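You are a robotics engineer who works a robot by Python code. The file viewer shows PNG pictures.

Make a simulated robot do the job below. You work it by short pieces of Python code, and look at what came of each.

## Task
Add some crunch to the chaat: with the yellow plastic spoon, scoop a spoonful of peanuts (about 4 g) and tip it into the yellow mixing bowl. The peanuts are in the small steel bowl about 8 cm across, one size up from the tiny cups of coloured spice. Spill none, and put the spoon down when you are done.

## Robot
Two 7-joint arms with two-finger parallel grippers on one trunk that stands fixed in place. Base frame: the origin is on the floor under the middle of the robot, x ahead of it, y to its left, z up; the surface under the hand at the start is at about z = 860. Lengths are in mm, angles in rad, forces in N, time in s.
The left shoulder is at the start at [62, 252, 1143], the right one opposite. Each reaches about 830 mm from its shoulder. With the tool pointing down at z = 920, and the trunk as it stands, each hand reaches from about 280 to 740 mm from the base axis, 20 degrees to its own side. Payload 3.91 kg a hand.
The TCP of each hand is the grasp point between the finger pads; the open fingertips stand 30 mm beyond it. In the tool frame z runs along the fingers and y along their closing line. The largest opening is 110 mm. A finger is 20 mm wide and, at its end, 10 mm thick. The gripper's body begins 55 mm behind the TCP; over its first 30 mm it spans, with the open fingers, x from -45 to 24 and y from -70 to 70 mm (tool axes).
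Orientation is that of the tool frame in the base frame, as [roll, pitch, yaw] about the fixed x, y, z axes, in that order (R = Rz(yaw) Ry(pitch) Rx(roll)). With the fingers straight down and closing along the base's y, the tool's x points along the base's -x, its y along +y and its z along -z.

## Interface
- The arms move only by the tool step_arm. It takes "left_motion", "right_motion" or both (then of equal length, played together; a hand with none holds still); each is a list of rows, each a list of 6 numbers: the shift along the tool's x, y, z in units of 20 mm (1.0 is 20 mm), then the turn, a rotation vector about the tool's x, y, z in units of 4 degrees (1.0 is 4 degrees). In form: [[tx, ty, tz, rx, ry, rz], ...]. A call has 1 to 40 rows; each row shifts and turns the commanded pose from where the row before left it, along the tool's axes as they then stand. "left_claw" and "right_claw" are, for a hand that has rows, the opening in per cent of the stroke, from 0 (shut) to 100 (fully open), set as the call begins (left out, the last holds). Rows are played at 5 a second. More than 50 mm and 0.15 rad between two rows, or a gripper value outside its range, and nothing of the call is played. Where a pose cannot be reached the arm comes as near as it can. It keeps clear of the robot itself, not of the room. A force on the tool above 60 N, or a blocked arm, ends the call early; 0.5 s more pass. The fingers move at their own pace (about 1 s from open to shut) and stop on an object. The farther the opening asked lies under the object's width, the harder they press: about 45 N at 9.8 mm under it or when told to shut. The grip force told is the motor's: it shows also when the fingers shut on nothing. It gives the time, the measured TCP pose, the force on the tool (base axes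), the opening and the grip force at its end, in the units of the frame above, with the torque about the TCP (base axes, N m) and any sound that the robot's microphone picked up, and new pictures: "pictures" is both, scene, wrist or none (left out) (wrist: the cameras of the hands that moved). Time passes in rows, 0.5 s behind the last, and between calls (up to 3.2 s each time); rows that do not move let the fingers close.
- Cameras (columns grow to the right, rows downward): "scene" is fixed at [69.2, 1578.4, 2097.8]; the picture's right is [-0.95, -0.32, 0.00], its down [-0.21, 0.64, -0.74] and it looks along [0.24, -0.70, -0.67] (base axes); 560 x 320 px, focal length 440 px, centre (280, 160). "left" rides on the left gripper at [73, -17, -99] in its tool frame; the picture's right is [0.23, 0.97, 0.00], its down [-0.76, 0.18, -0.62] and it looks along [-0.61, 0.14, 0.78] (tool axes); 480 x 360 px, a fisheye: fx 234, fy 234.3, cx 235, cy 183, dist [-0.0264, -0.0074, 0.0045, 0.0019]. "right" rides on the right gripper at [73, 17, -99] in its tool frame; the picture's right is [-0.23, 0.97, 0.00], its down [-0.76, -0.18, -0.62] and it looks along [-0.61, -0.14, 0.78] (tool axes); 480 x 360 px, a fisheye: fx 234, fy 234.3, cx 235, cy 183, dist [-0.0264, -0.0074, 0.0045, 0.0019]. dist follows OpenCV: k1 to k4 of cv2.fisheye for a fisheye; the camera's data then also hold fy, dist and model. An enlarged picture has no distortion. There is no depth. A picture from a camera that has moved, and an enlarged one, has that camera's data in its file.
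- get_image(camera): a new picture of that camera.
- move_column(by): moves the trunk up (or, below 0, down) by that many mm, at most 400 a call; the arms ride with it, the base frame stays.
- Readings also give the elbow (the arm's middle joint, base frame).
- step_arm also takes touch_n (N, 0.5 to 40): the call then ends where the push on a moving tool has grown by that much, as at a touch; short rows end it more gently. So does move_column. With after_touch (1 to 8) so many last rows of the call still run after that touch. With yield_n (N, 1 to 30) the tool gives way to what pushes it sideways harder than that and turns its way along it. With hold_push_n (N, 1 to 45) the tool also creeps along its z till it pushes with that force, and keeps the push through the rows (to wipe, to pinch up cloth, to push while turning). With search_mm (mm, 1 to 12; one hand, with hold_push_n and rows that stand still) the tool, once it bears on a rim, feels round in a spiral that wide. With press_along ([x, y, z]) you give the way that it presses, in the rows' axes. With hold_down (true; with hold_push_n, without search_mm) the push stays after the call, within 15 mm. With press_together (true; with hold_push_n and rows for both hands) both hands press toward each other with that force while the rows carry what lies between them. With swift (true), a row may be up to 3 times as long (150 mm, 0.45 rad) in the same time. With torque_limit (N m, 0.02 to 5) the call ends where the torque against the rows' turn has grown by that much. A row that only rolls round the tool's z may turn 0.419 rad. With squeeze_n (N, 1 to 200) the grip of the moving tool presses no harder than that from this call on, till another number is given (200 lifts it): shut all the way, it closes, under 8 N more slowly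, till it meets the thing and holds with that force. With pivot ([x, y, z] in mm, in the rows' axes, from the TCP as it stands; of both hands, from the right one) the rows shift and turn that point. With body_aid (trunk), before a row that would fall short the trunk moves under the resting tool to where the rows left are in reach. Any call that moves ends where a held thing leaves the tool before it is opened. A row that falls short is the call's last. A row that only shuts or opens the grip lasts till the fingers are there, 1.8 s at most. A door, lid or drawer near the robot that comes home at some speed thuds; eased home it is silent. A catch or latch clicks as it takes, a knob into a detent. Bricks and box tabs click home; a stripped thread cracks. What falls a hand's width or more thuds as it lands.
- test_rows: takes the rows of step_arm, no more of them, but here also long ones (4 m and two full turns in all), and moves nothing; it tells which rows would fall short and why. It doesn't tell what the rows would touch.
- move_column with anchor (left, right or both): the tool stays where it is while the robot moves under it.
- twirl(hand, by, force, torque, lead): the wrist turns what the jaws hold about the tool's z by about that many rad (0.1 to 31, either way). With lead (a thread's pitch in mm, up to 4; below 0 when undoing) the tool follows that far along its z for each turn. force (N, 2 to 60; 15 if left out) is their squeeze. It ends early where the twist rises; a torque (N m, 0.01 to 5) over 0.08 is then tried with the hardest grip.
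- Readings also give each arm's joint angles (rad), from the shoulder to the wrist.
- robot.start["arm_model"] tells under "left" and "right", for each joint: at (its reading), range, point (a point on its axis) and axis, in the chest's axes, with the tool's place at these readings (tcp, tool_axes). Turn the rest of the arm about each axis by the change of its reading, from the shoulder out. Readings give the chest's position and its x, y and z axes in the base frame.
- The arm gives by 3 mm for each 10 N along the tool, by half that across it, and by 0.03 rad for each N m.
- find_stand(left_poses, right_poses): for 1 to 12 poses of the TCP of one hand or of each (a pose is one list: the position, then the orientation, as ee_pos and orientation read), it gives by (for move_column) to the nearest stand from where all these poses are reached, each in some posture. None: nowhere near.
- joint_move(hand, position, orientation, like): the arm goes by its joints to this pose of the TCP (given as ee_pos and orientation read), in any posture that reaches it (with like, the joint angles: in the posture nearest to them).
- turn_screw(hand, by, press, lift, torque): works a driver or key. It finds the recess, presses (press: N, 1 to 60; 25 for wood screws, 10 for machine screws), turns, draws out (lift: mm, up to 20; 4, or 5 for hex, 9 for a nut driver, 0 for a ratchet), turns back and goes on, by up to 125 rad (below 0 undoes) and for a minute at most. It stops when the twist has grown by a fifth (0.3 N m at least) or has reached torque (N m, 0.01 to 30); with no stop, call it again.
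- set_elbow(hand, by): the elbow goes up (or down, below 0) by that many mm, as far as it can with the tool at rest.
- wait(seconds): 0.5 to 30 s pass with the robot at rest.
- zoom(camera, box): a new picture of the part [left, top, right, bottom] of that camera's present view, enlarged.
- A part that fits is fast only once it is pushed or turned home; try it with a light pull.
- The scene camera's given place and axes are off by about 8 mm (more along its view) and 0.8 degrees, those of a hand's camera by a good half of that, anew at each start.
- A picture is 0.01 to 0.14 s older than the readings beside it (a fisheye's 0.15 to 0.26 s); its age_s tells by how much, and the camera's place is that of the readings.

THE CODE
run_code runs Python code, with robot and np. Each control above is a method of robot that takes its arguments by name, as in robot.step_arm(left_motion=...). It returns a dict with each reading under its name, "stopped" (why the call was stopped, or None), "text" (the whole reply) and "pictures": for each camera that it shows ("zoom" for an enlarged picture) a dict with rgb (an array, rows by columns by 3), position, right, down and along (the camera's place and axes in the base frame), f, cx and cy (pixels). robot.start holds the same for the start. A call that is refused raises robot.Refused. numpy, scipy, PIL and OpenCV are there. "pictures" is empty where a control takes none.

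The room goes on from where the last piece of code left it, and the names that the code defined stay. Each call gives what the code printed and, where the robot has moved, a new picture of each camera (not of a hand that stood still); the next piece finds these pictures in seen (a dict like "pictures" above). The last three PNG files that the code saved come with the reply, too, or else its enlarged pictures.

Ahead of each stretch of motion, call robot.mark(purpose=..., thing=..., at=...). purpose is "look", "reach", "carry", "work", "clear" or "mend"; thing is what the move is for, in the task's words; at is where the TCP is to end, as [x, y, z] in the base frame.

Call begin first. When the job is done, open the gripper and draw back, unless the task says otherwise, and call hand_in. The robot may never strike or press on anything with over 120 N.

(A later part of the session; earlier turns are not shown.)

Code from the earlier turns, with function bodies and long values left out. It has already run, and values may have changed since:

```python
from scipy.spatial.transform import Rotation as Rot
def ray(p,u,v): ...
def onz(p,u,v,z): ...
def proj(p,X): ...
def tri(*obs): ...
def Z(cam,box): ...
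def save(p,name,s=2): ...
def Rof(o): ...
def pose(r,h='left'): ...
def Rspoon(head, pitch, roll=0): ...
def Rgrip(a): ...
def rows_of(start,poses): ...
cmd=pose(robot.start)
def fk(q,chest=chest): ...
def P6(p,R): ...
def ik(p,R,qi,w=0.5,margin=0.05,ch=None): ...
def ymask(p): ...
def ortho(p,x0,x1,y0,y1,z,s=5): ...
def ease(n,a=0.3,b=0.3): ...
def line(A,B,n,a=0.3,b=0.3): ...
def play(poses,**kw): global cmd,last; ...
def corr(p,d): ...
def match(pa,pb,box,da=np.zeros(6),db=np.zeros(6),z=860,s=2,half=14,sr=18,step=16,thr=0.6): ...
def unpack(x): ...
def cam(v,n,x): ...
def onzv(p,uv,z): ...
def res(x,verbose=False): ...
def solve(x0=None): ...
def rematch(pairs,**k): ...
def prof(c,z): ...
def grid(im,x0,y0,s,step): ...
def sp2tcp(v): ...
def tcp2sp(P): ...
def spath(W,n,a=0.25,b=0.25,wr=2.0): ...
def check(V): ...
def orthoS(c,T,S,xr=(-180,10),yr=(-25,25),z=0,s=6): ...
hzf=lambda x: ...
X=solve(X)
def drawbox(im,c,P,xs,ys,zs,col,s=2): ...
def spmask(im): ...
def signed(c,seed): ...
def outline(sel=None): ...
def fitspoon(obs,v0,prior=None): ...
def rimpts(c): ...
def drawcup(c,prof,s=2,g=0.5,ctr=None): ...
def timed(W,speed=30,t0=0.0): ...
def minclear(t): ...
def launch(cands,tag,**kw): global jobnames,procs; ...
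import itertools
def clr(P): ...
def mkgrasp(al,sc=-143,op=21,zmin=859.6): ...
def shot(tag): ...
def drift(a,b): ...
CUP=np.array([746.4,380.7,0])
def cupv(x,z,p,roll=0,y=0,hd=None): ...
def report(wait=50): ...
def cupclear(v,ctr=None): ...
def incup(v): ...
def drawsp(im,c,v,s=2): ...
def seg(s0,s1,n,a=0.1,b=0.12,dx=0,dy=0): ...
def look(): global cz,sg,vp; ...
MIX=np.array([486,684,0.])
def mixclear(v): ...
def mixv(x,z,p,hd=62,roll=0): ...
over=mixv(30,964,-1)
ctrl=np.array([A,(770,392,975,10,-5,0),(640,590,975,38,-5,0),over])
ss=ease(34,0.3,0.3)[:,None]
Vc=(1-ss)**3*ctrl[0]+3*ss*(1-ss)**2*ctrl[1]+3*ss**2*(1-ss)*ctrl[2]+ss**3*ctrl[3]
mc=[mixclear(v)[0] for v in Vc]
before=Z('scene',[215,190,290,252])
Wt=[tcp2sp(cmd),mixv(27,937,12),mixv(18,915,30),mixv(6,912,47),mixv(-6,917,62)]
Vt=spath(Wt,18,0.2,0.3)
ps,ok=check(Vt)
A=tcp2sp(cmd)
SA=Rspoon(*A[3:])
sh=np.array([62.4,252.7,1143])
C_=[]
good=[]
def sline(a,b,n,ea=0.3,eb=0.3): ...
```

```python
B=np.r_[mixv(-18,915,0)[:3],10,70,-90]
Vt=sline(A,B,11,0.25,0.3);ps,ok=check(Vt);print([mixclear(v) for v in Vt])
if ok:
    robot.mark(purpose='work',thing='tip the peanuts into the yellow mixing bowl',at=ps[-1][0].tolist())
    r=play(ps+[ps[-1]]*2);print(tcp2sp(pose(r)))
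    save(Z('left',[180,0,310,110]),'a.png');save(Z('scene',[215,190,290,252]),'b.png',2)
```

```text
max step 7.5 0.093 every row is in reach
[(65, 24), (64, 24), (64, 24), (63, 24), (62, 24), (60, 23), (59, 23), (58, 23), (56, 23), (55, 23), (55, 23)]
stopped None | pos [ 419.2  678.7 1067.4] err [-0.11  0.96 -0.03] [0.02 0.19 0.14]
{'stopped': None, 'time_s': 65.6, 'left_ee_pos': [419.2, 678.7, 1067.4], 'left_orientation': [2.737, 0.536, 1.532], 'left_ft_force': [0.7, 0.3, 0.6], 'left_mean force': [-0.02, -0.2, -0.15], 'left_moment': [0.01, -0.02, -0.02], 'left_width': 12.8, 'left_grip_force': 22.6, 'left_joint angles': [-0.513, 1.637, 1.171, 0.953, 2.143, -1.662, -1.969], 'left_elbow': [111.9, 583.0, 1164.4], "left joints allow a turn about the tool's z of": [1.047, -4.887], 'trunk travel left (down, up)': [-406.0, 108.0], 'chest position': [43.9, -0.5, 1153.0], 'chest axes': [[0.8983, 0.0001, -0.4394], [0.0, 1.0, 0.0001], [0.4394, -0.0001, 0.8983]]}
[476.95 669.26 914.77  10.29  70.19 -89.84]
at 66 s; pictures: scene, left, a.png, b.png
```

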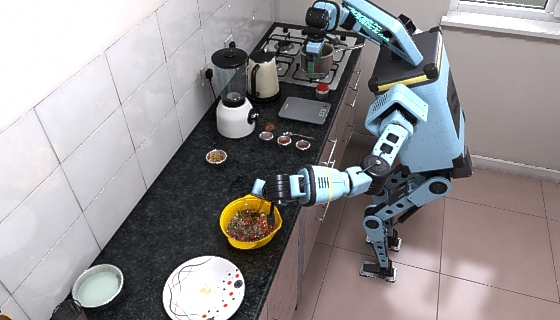

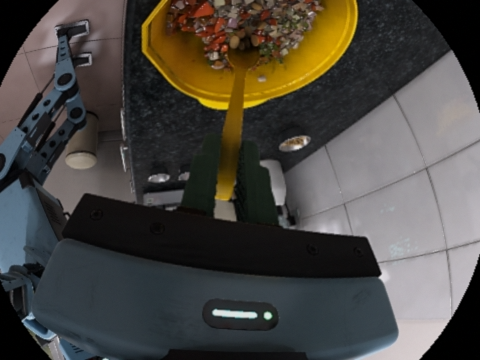

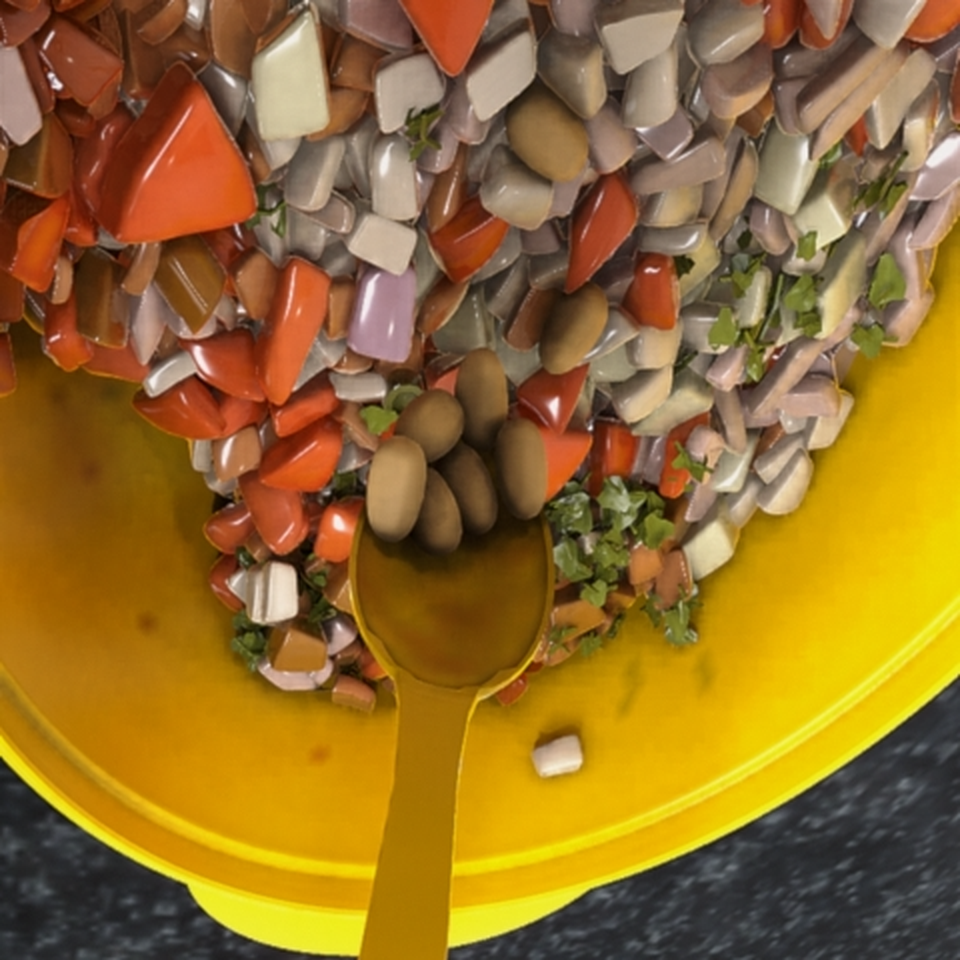

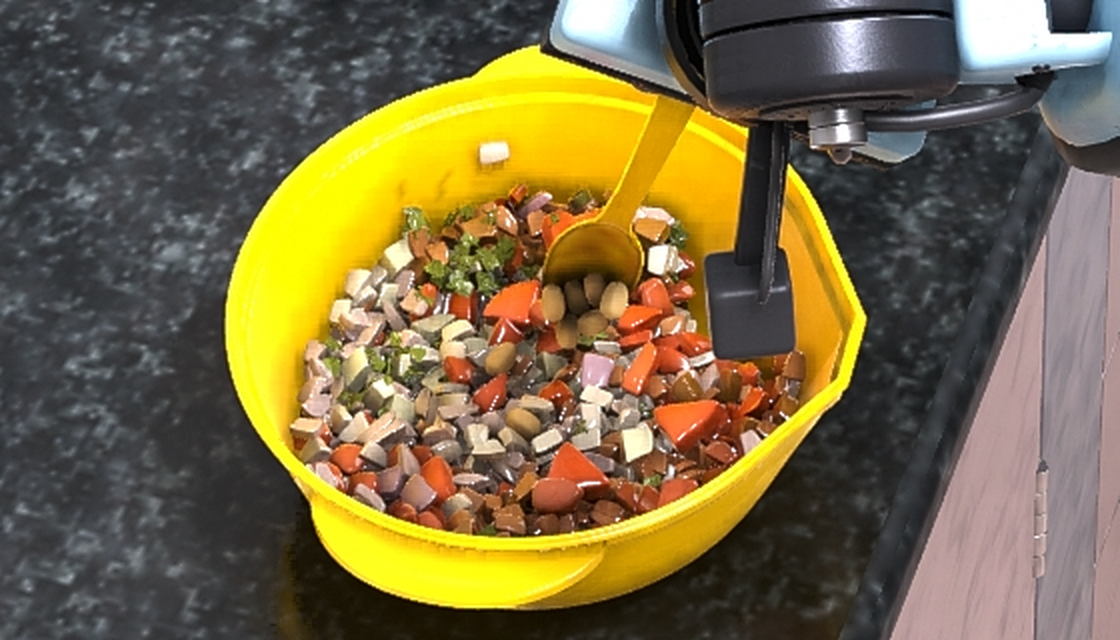

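```python
last=robot.wait(seconds=1.0)
save(Z('left',[180,0,310,110]),'a.png')
A=tcp2sp(cmd);SA=Rspoon(*A[3:]);C_=[]
campts=np.array(list(itertools.product((50,100),(-40,10),(-130,-80))),float)
for hd in range(-50,61,6):
    for p in range(30,75,4):
        for ro in range(-180,-100,8):
            S=Rspoon(hd,p,ro);tilt=np.degrees(np.arccos(S[2,2]))
            if tilt<122:continue
            v=np.r_[484,668,920,hd,p,ro];P,R=sp2tcp(v);dw=np.linalg.norm(P-190*R[:,2]-sh)
            if dw<612:C_.append((np.degrees(Rot.from_matrix(SA.T@S).magnitude()),tilt,dw,v,(campts@R.T+P)[:,2].min()))
C_.sort(key=lambda c:c[0]);good=[]
for c in C_[:300:5]:
    t=robot.test_rows(left_motion=rows_of(cmd,[sp2tcp(v) for v in sline(A,c[3],5)]))['text']
    print(np.round(c[:3]),c[3][3:],round(c[4]),t[:110])
    if 'every row' in t:good.append(c)
    if len(good)>=8:break
```

```text
[ 39. 122. 587.] [ -14   46 -140] 950 every row is in reach
[ 43. 123. 572.] [ -14   50 -148] 960 every row is in reach
[ 45. 127. 592.] [ -14   38 -140] 919 every row is in reach
[ 47. 123. 542.] [  -8   50 -148] 960 every row is in reach
[ 48. 124. 541.] [  -2   34 -132] 912 every row is in reach
[ 49. 125. 578.] [  -8   30 -132] 896 every row is in reach
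[ 51. 132. 580.] [ -14   38 -148] 913 every row is in reach
[ 51. 124. 570.] [ -20   54 -164] 972 every row is in reach
at 67 s; pictures: scene, a.png
```

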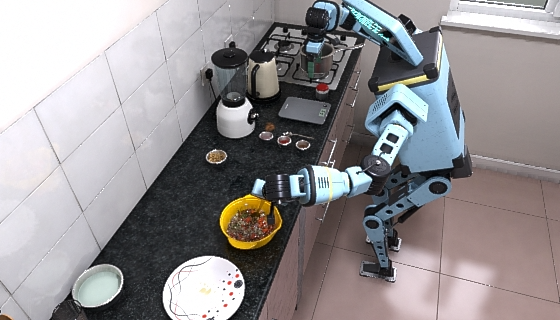

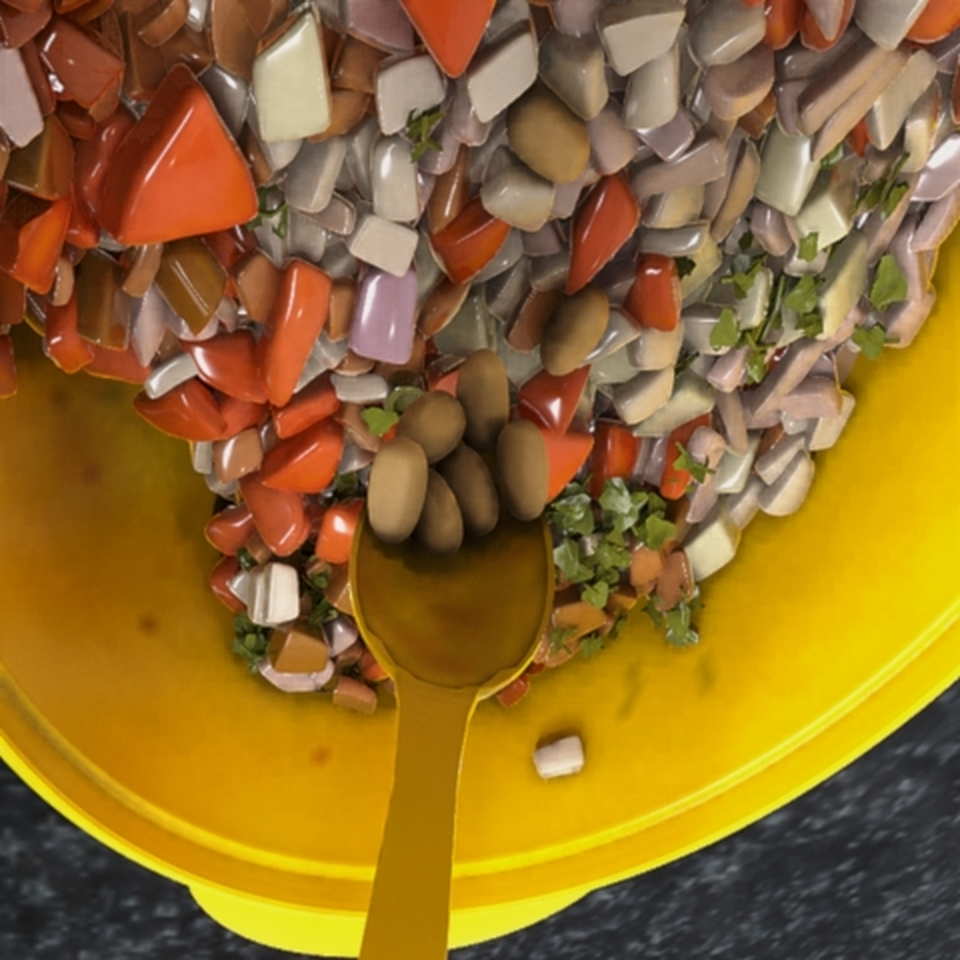

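```python
B=np.r_[488,670,920,-14,44,-146.]
Vt=sline(A,B,10,0.25,0.25);ps,ok=check(Vt);print([mixclear(v) for v in Vt])
def camclear(P):
    q=campts@P[1].T+P[0];rr=np.hypot(*(q-MIX)[:,:2].T);return round(np.hypot(np.maximum(0,rr-125),np.maximum(0,q[:,2]-938)).min())
print([camclear(P) for P in ps])
if ok and min(mixclear(v)[0] for v in Vt)>15 and min(camclear(P) for P in ps)>25:
    robot.mark(purpose='work',thing='tip the peanuts into the yellow mixing bowl',at=ps[-1][0].tolist())
    r=play(ps+[ps[-1]]*2);print(tcp2sp(pose(r)))
    save(Z('left',[180,0,310,110]),'a.png');save(Z('scene',[215,190,290,252]),'b.png',2)
```

```text
max step 9.9 0.096 every row is in reach
[(55, 23), (55, 23), (55, 24), (55, 24), (56, 25), (56, 26), (56, 26), (54, 27), (52, 27), (50, 27)]
[133, 127, 119, 113, 107, 103, 99, 95, 93, 93]
stopped None | pos [ 367.9  711.7 1021.7] err [1.58 0.23 0.73] [-0.04  0.18  0.13]
{'stopped': None, 'time_s': 69.3, 'left_ee_pos': [367.9, 711.7, 1021.7], 'left_orientation': [2.15, 1.073, 1.529], 'left_ft_force': [0.3, -0.2, 0.1], 'left_mean force': [0.45, -0.15, -0.35], 'left_moment': [-0.06, -0.01, -0.02], 'left_width': 12.8, 'left_grip_force': 22.1, 'left_joint angles': [-0.337, 1.23, 0.99, 1.068, 2.578, -1.353, -1.906], 'left_elbow': [9.7, 571.7, 1072.8], "left joints allow a turn about the tool's z of": [1.222, -5.061], 'trunk travel left (down, up)': [-406.0, 108.0], 'chest position': [43.8, -0.2, 1152.1], 'chest axes': [[0.8977, 0.0, -0.4407], [0.0, 1.0, 0.0], [0.4407, 0.0, 0.8977]]}
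[ 489.35  670.43  920.37  -13.95   44.17 -146.11]
at 69 s; pictures: scene, left, a.png, b.png
```

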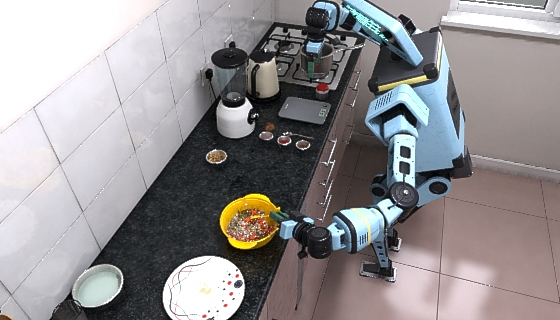

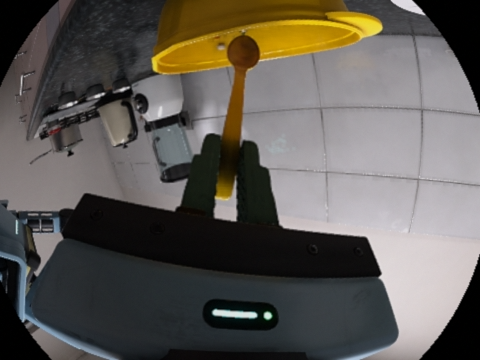

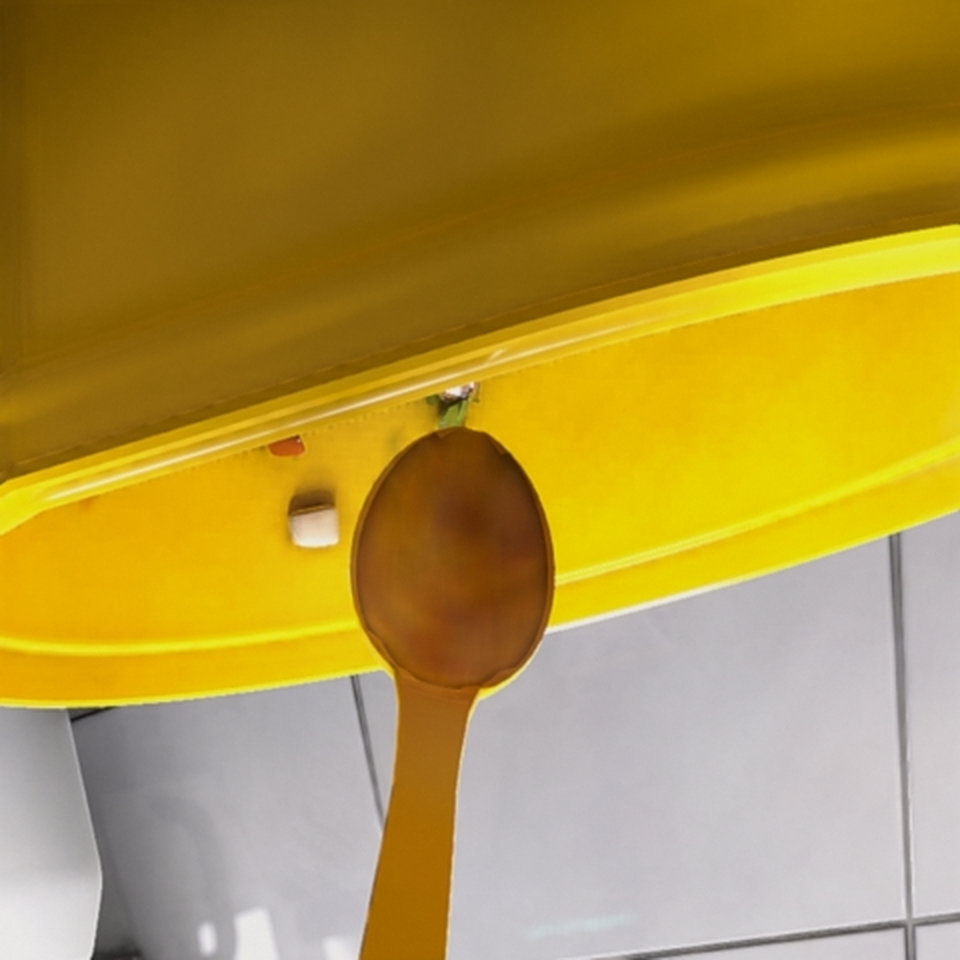

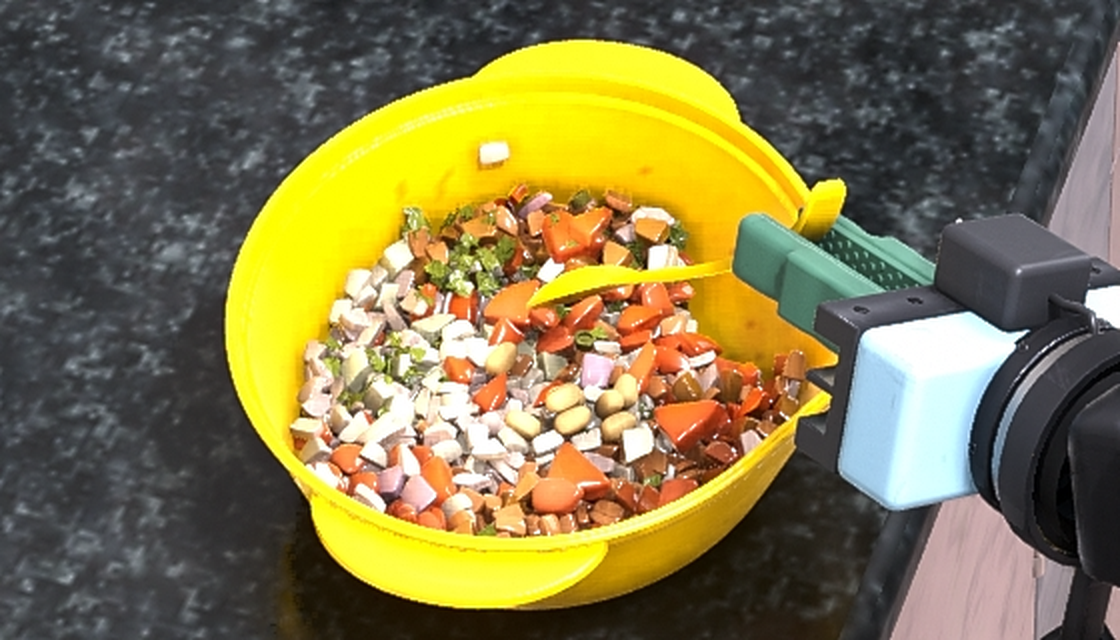

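```python
now=corr(Z('scene',[232,208,276,244]),X[6:12])
save(np.hstack([ortho(c,410,560,620,760,890,5) for c in (cam('S3','grip',X),now)]),'a.png',1)
save(now,'b.png',2.5)
```

```text
at 69 s; pictures: a.png, b.png
```

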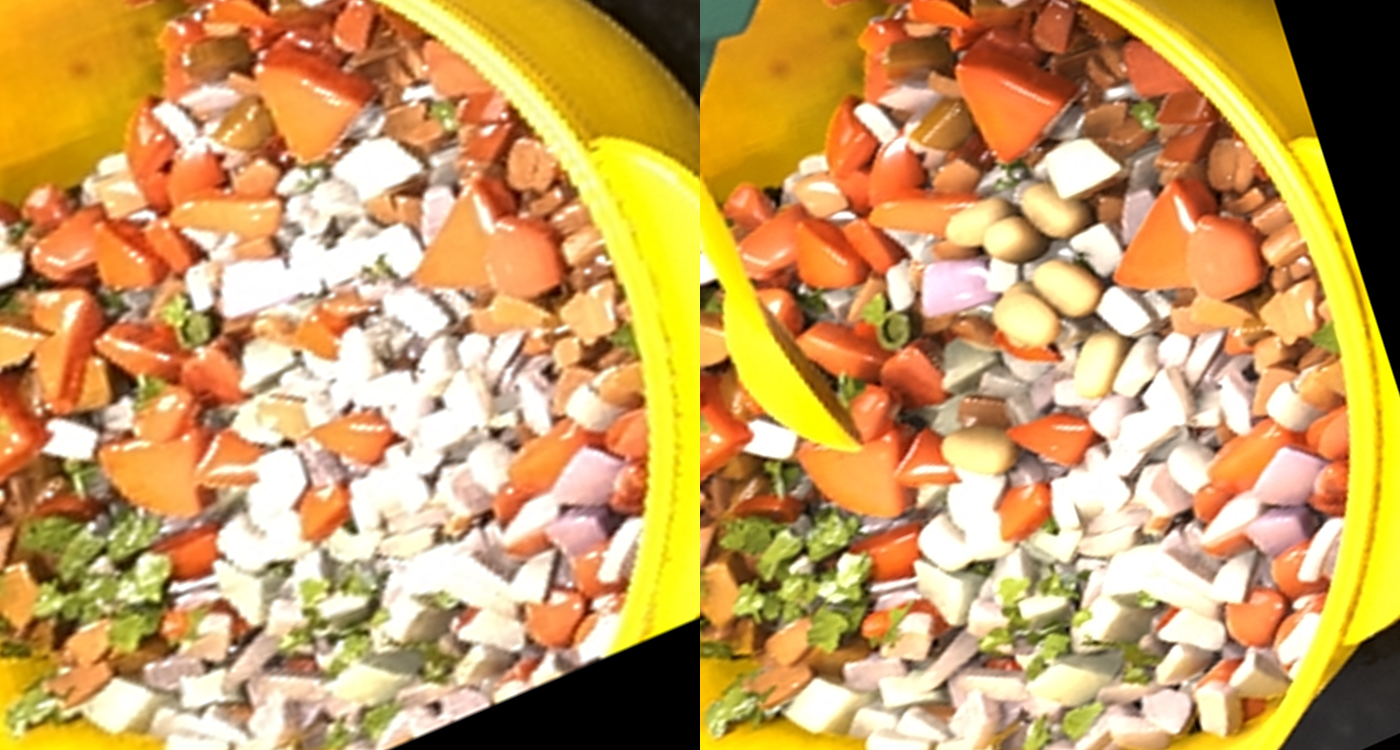

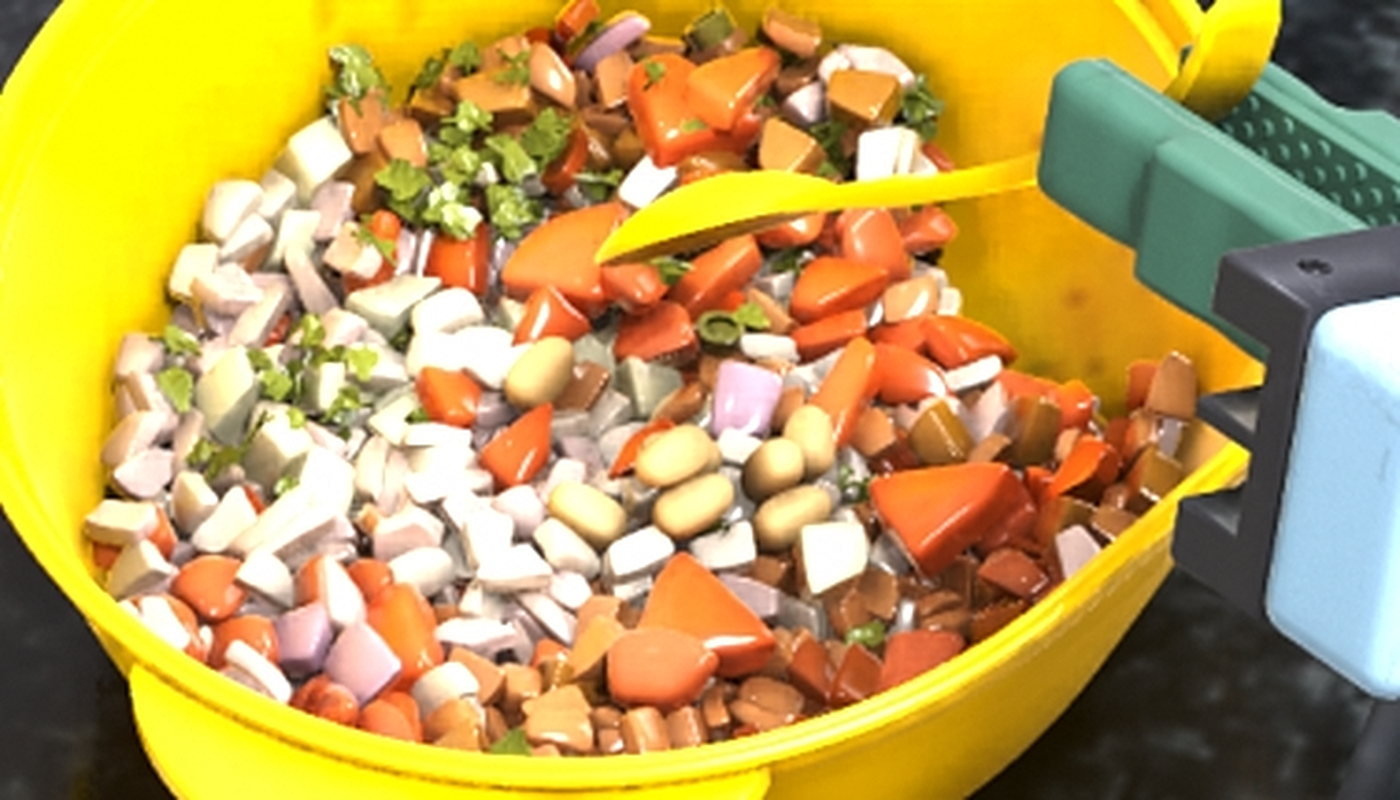

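```python
save(Z('scene',[150,170,310,280]),'a.png',2.5)
save(Z('scene',[170,120,330,215]),'b.png',2.5)
save(Z('scene',[230,215,420,320]),'c.png',2.5)
```

```text
at 69 s; pictures: a.png, b.png, c.png
```

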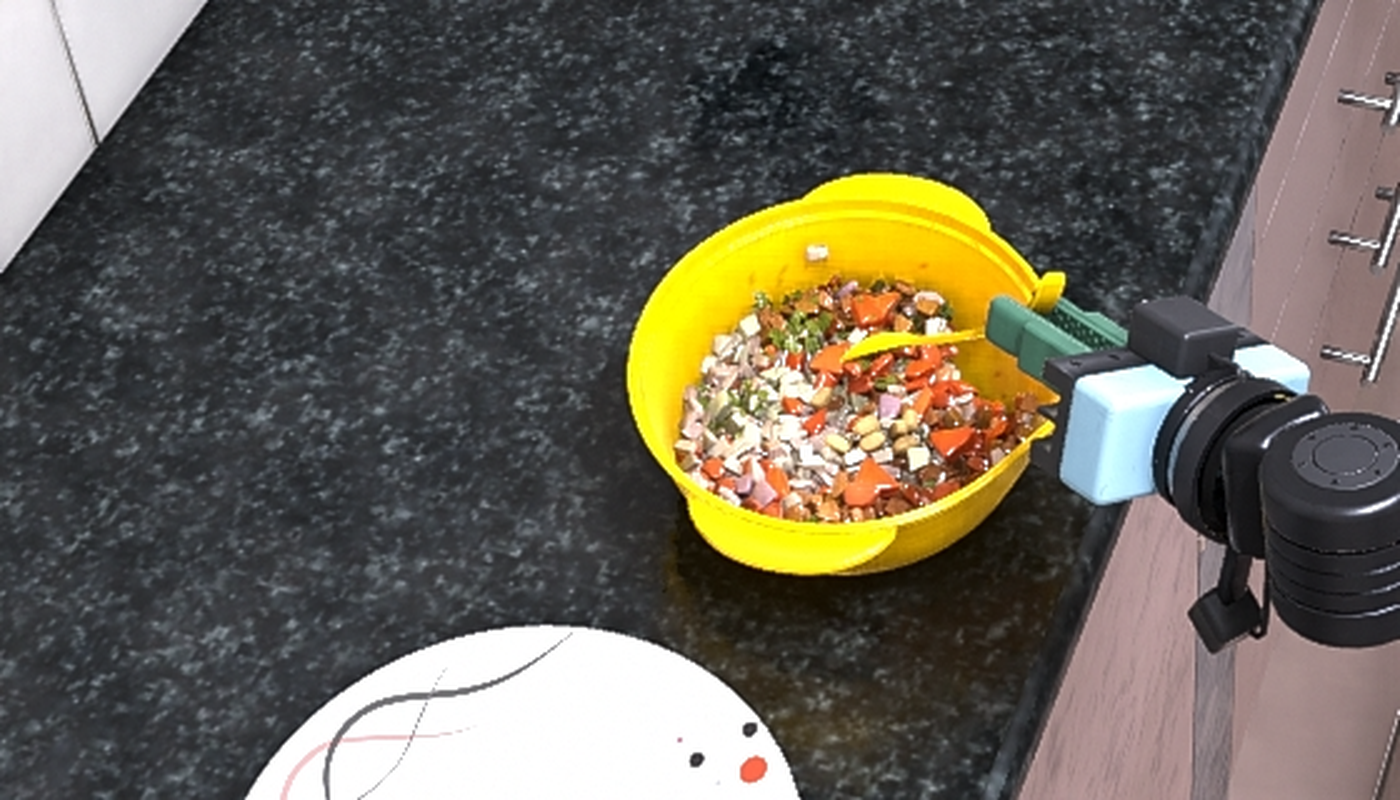

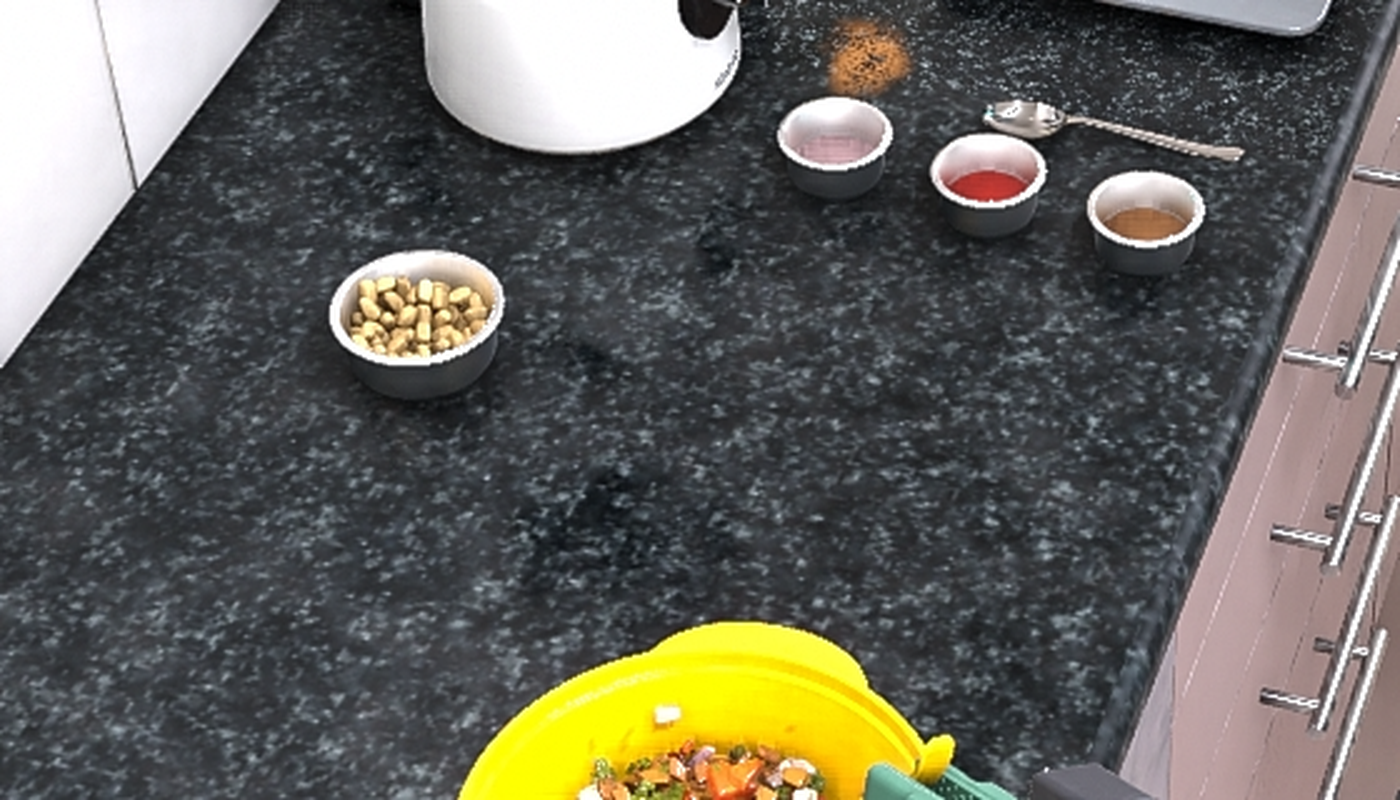

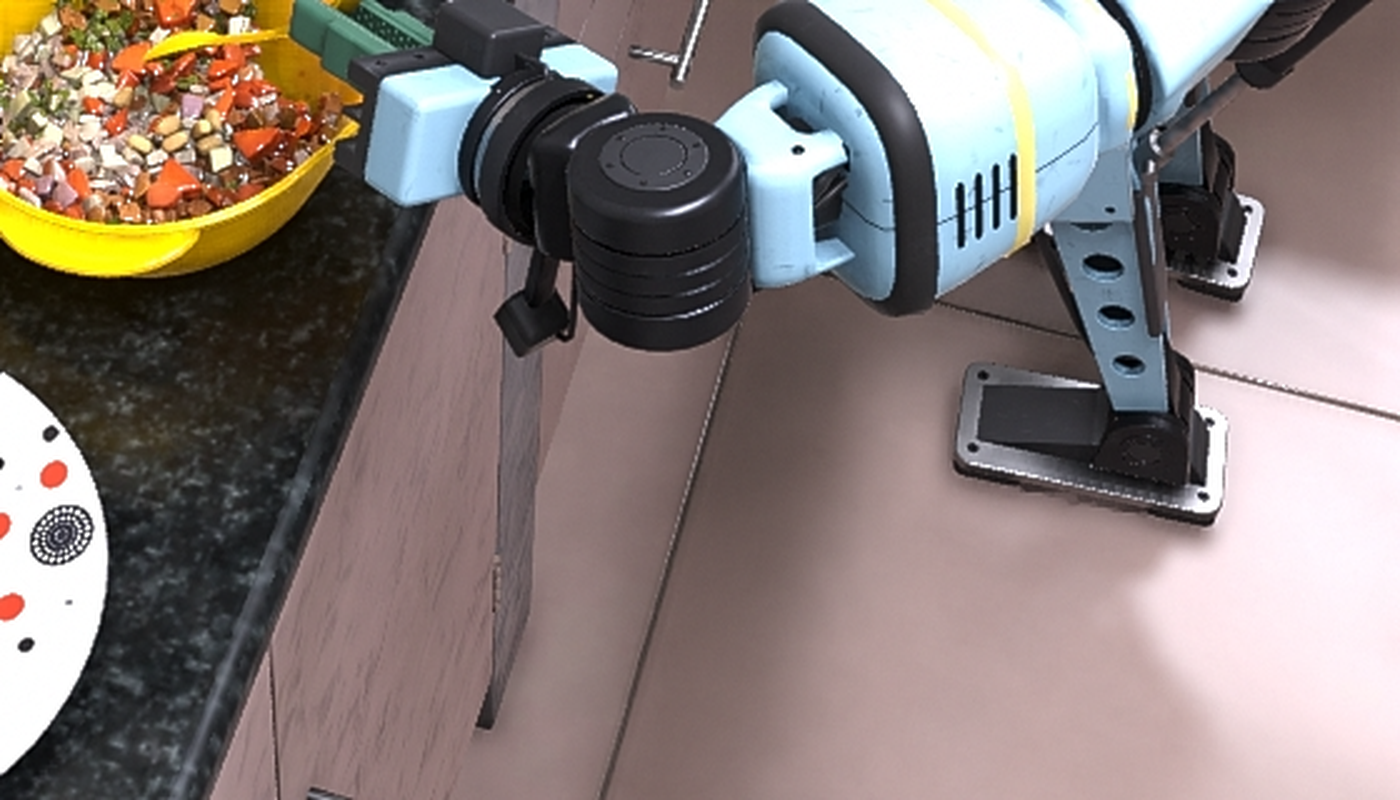

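```python
A=tcp2sp(cmd);E=np.r_[375,677,868,94,0,0.]
SA,SE=Rspoon(*A[3:]),Rspoon(*E[3:]);rv=Rot.from_matrix(SA.T@SE).as_rotvec();print(np.degrees(np.linalg.norm(rv)))
def vv(w): return np.r_[w[:3],Rot.from_matrix(SA@Rot.from_rotvec(w[3]/100*rv).as_matrix()).as_euler('ZYX',degrees=True)]
W1=[np.r_[A[:3],0],(480,674,945,30),(452,668,962,68)]
W2=[W1[-1],(408,630,956,84),(377,608,928,95),(372,624,895,100),(374,660,877,100),(375,677,871,100)]
V1=[vv(w) for w in spath(W1,15,0.25,0.25,wr=4)];V2=[vv(w) for w in spath(W2,18,0.2,0.35,wr=4)]
check(V1+V2);ps,ok=check(V1);print([mixclear(v) for v in V1],[camclear(P) for P in ps],V1[-1])
if ok and min(mixclear(v)[0] for v in V1)>15:
    robot.mark(purpose='carry',thing='put the yellow plastic spoon down in its place',at=sp2tcp(E)[0].tolist())
    r=play(ps+[ps[-1]]);print(tcp2sp(pose(r)))
    top=Z('left',[190,0,350,110]);save(top,'a.png',2.5)
```

```text
126.62053773205787
max step 22.4 0.122 every row is in reach
max step 19.2 0.122 every row is in reach
[(52, 29), (57, 32), (59, 36), (60, 41), (61, 45), (61, 49), (61, 53), (60, 56), (58, 59), (57, 61), (54, 64), (51, 66), (48, 67), (46, 68), (46, 68)] [94, 98, 106, 117, 131, 146, 161, 175, 189, 201, 210, 213, 213, 213, 212] [452.   668.   962.    86.47  34.56 -22.61]
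stopped None | pos [ 436.9  544.9 1070.3] err [ 0.19 -0.39  1.4 ] [0.02 0.17 0.1 ]
{'stopped': None, 'time_s': 72.8, 'left_ee_pos': [436.9, 544.9, 1070.3], 'left_orientation': [2.803, -0.337, 1.859], 'left_ft_force': [-0.5, -0.6, 0.1], 'left_moment': [-0.03, 0.0, 0.02], 'left_width': 12.8, 'left_grip_force': 22.5, 'left_joint angles': [-0.602, 1.653, 1.326, 1.955, 1.229, -1.751, -0.963], 'left_elbow': [116.3, 581.6, 1164.9], "left joints allow a turn about the tool's z of": [1.92, -3.84], 'trunk travel left (down, up)': [-406.0, 108.0], 'chest position': [43.7, -0.2, 1152.2], 'chest axes': [[0.8978, 0.0, -0.4404], [0.0, 1.0, 0.0], [0.4404, 0.0, 0.8978]]}
[451.66 667.66 963.38  86.69  34.56 -22.4 ]
at 73 s; pictures: scene, left, a.png
```

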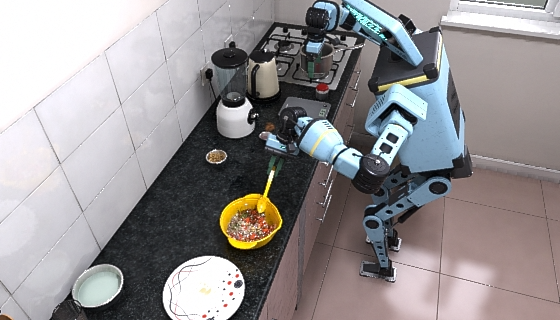

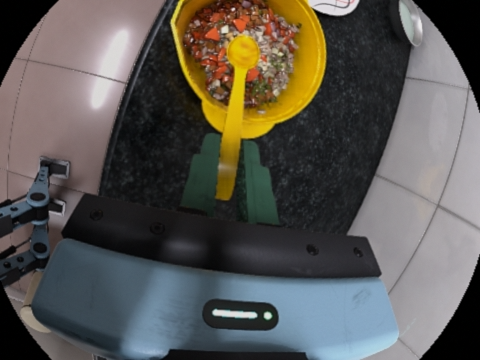

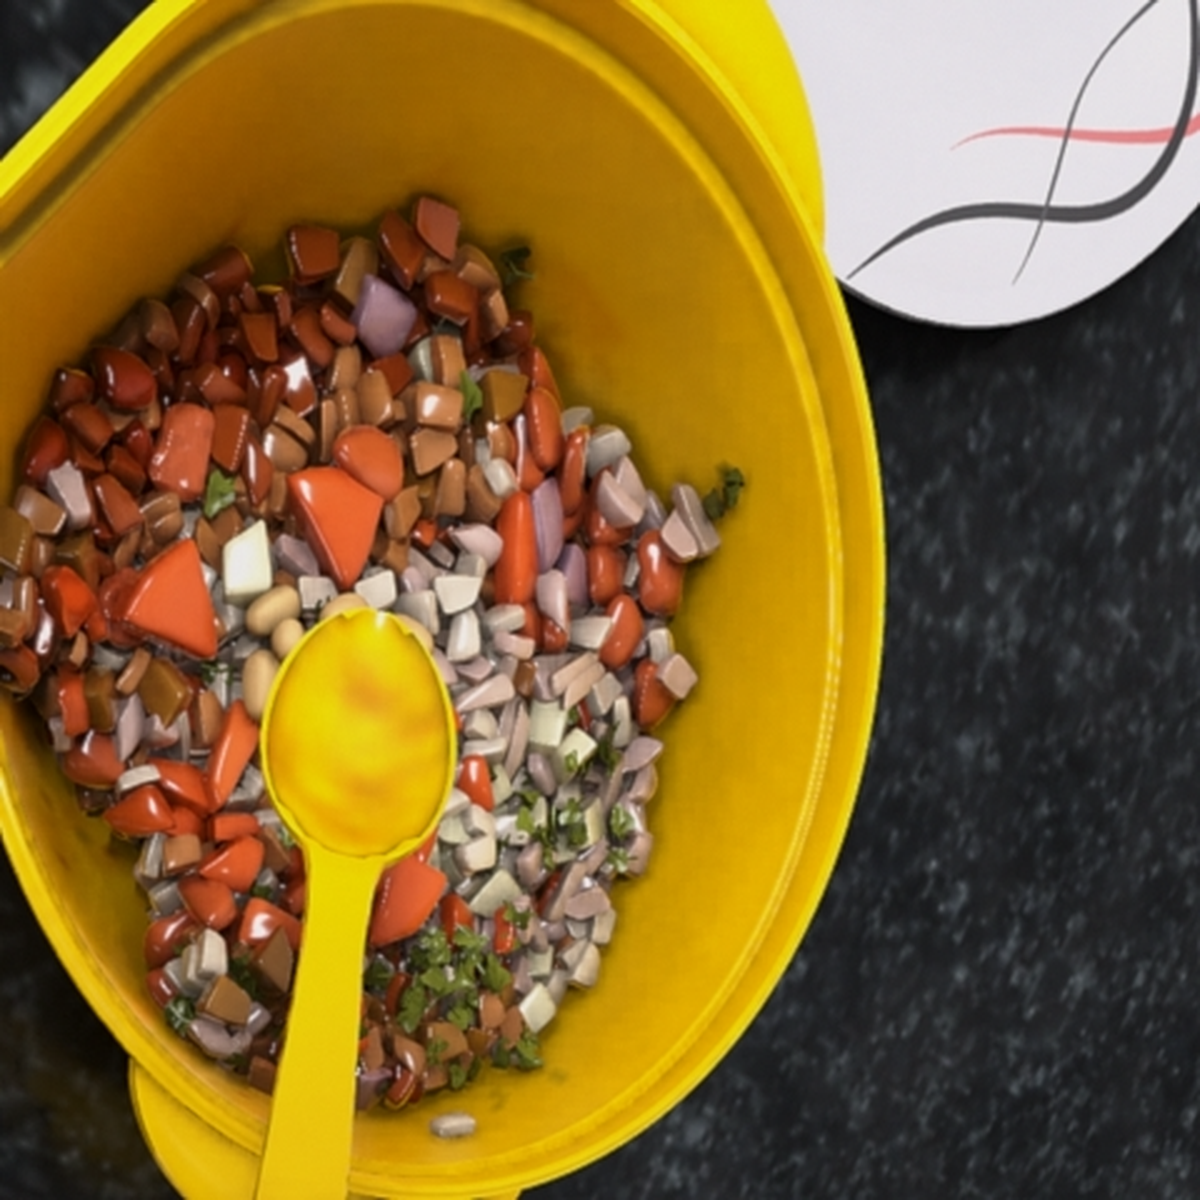

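```python
now=corr(Z('scene',[236,212,268,238]),X[6:12]);save(now,'a.png',2.5)
vp=tcp2sp(pose(last));sg=corr(Z('scene',[240,150,300,220]),X[6:12]);cz=corr(Z('left',[160,20,350,210]),X[:6])
save(drawsp(drawcup(sg,[],s=3,g=1),sg,vp,3),'b.png',1)
save(drawsp(drawcup(cz,[],s=2,g=1),cz,vp,2),'c.png',1)
```

```text
at 73 s; pictures: a.png, b.png, c.png
```

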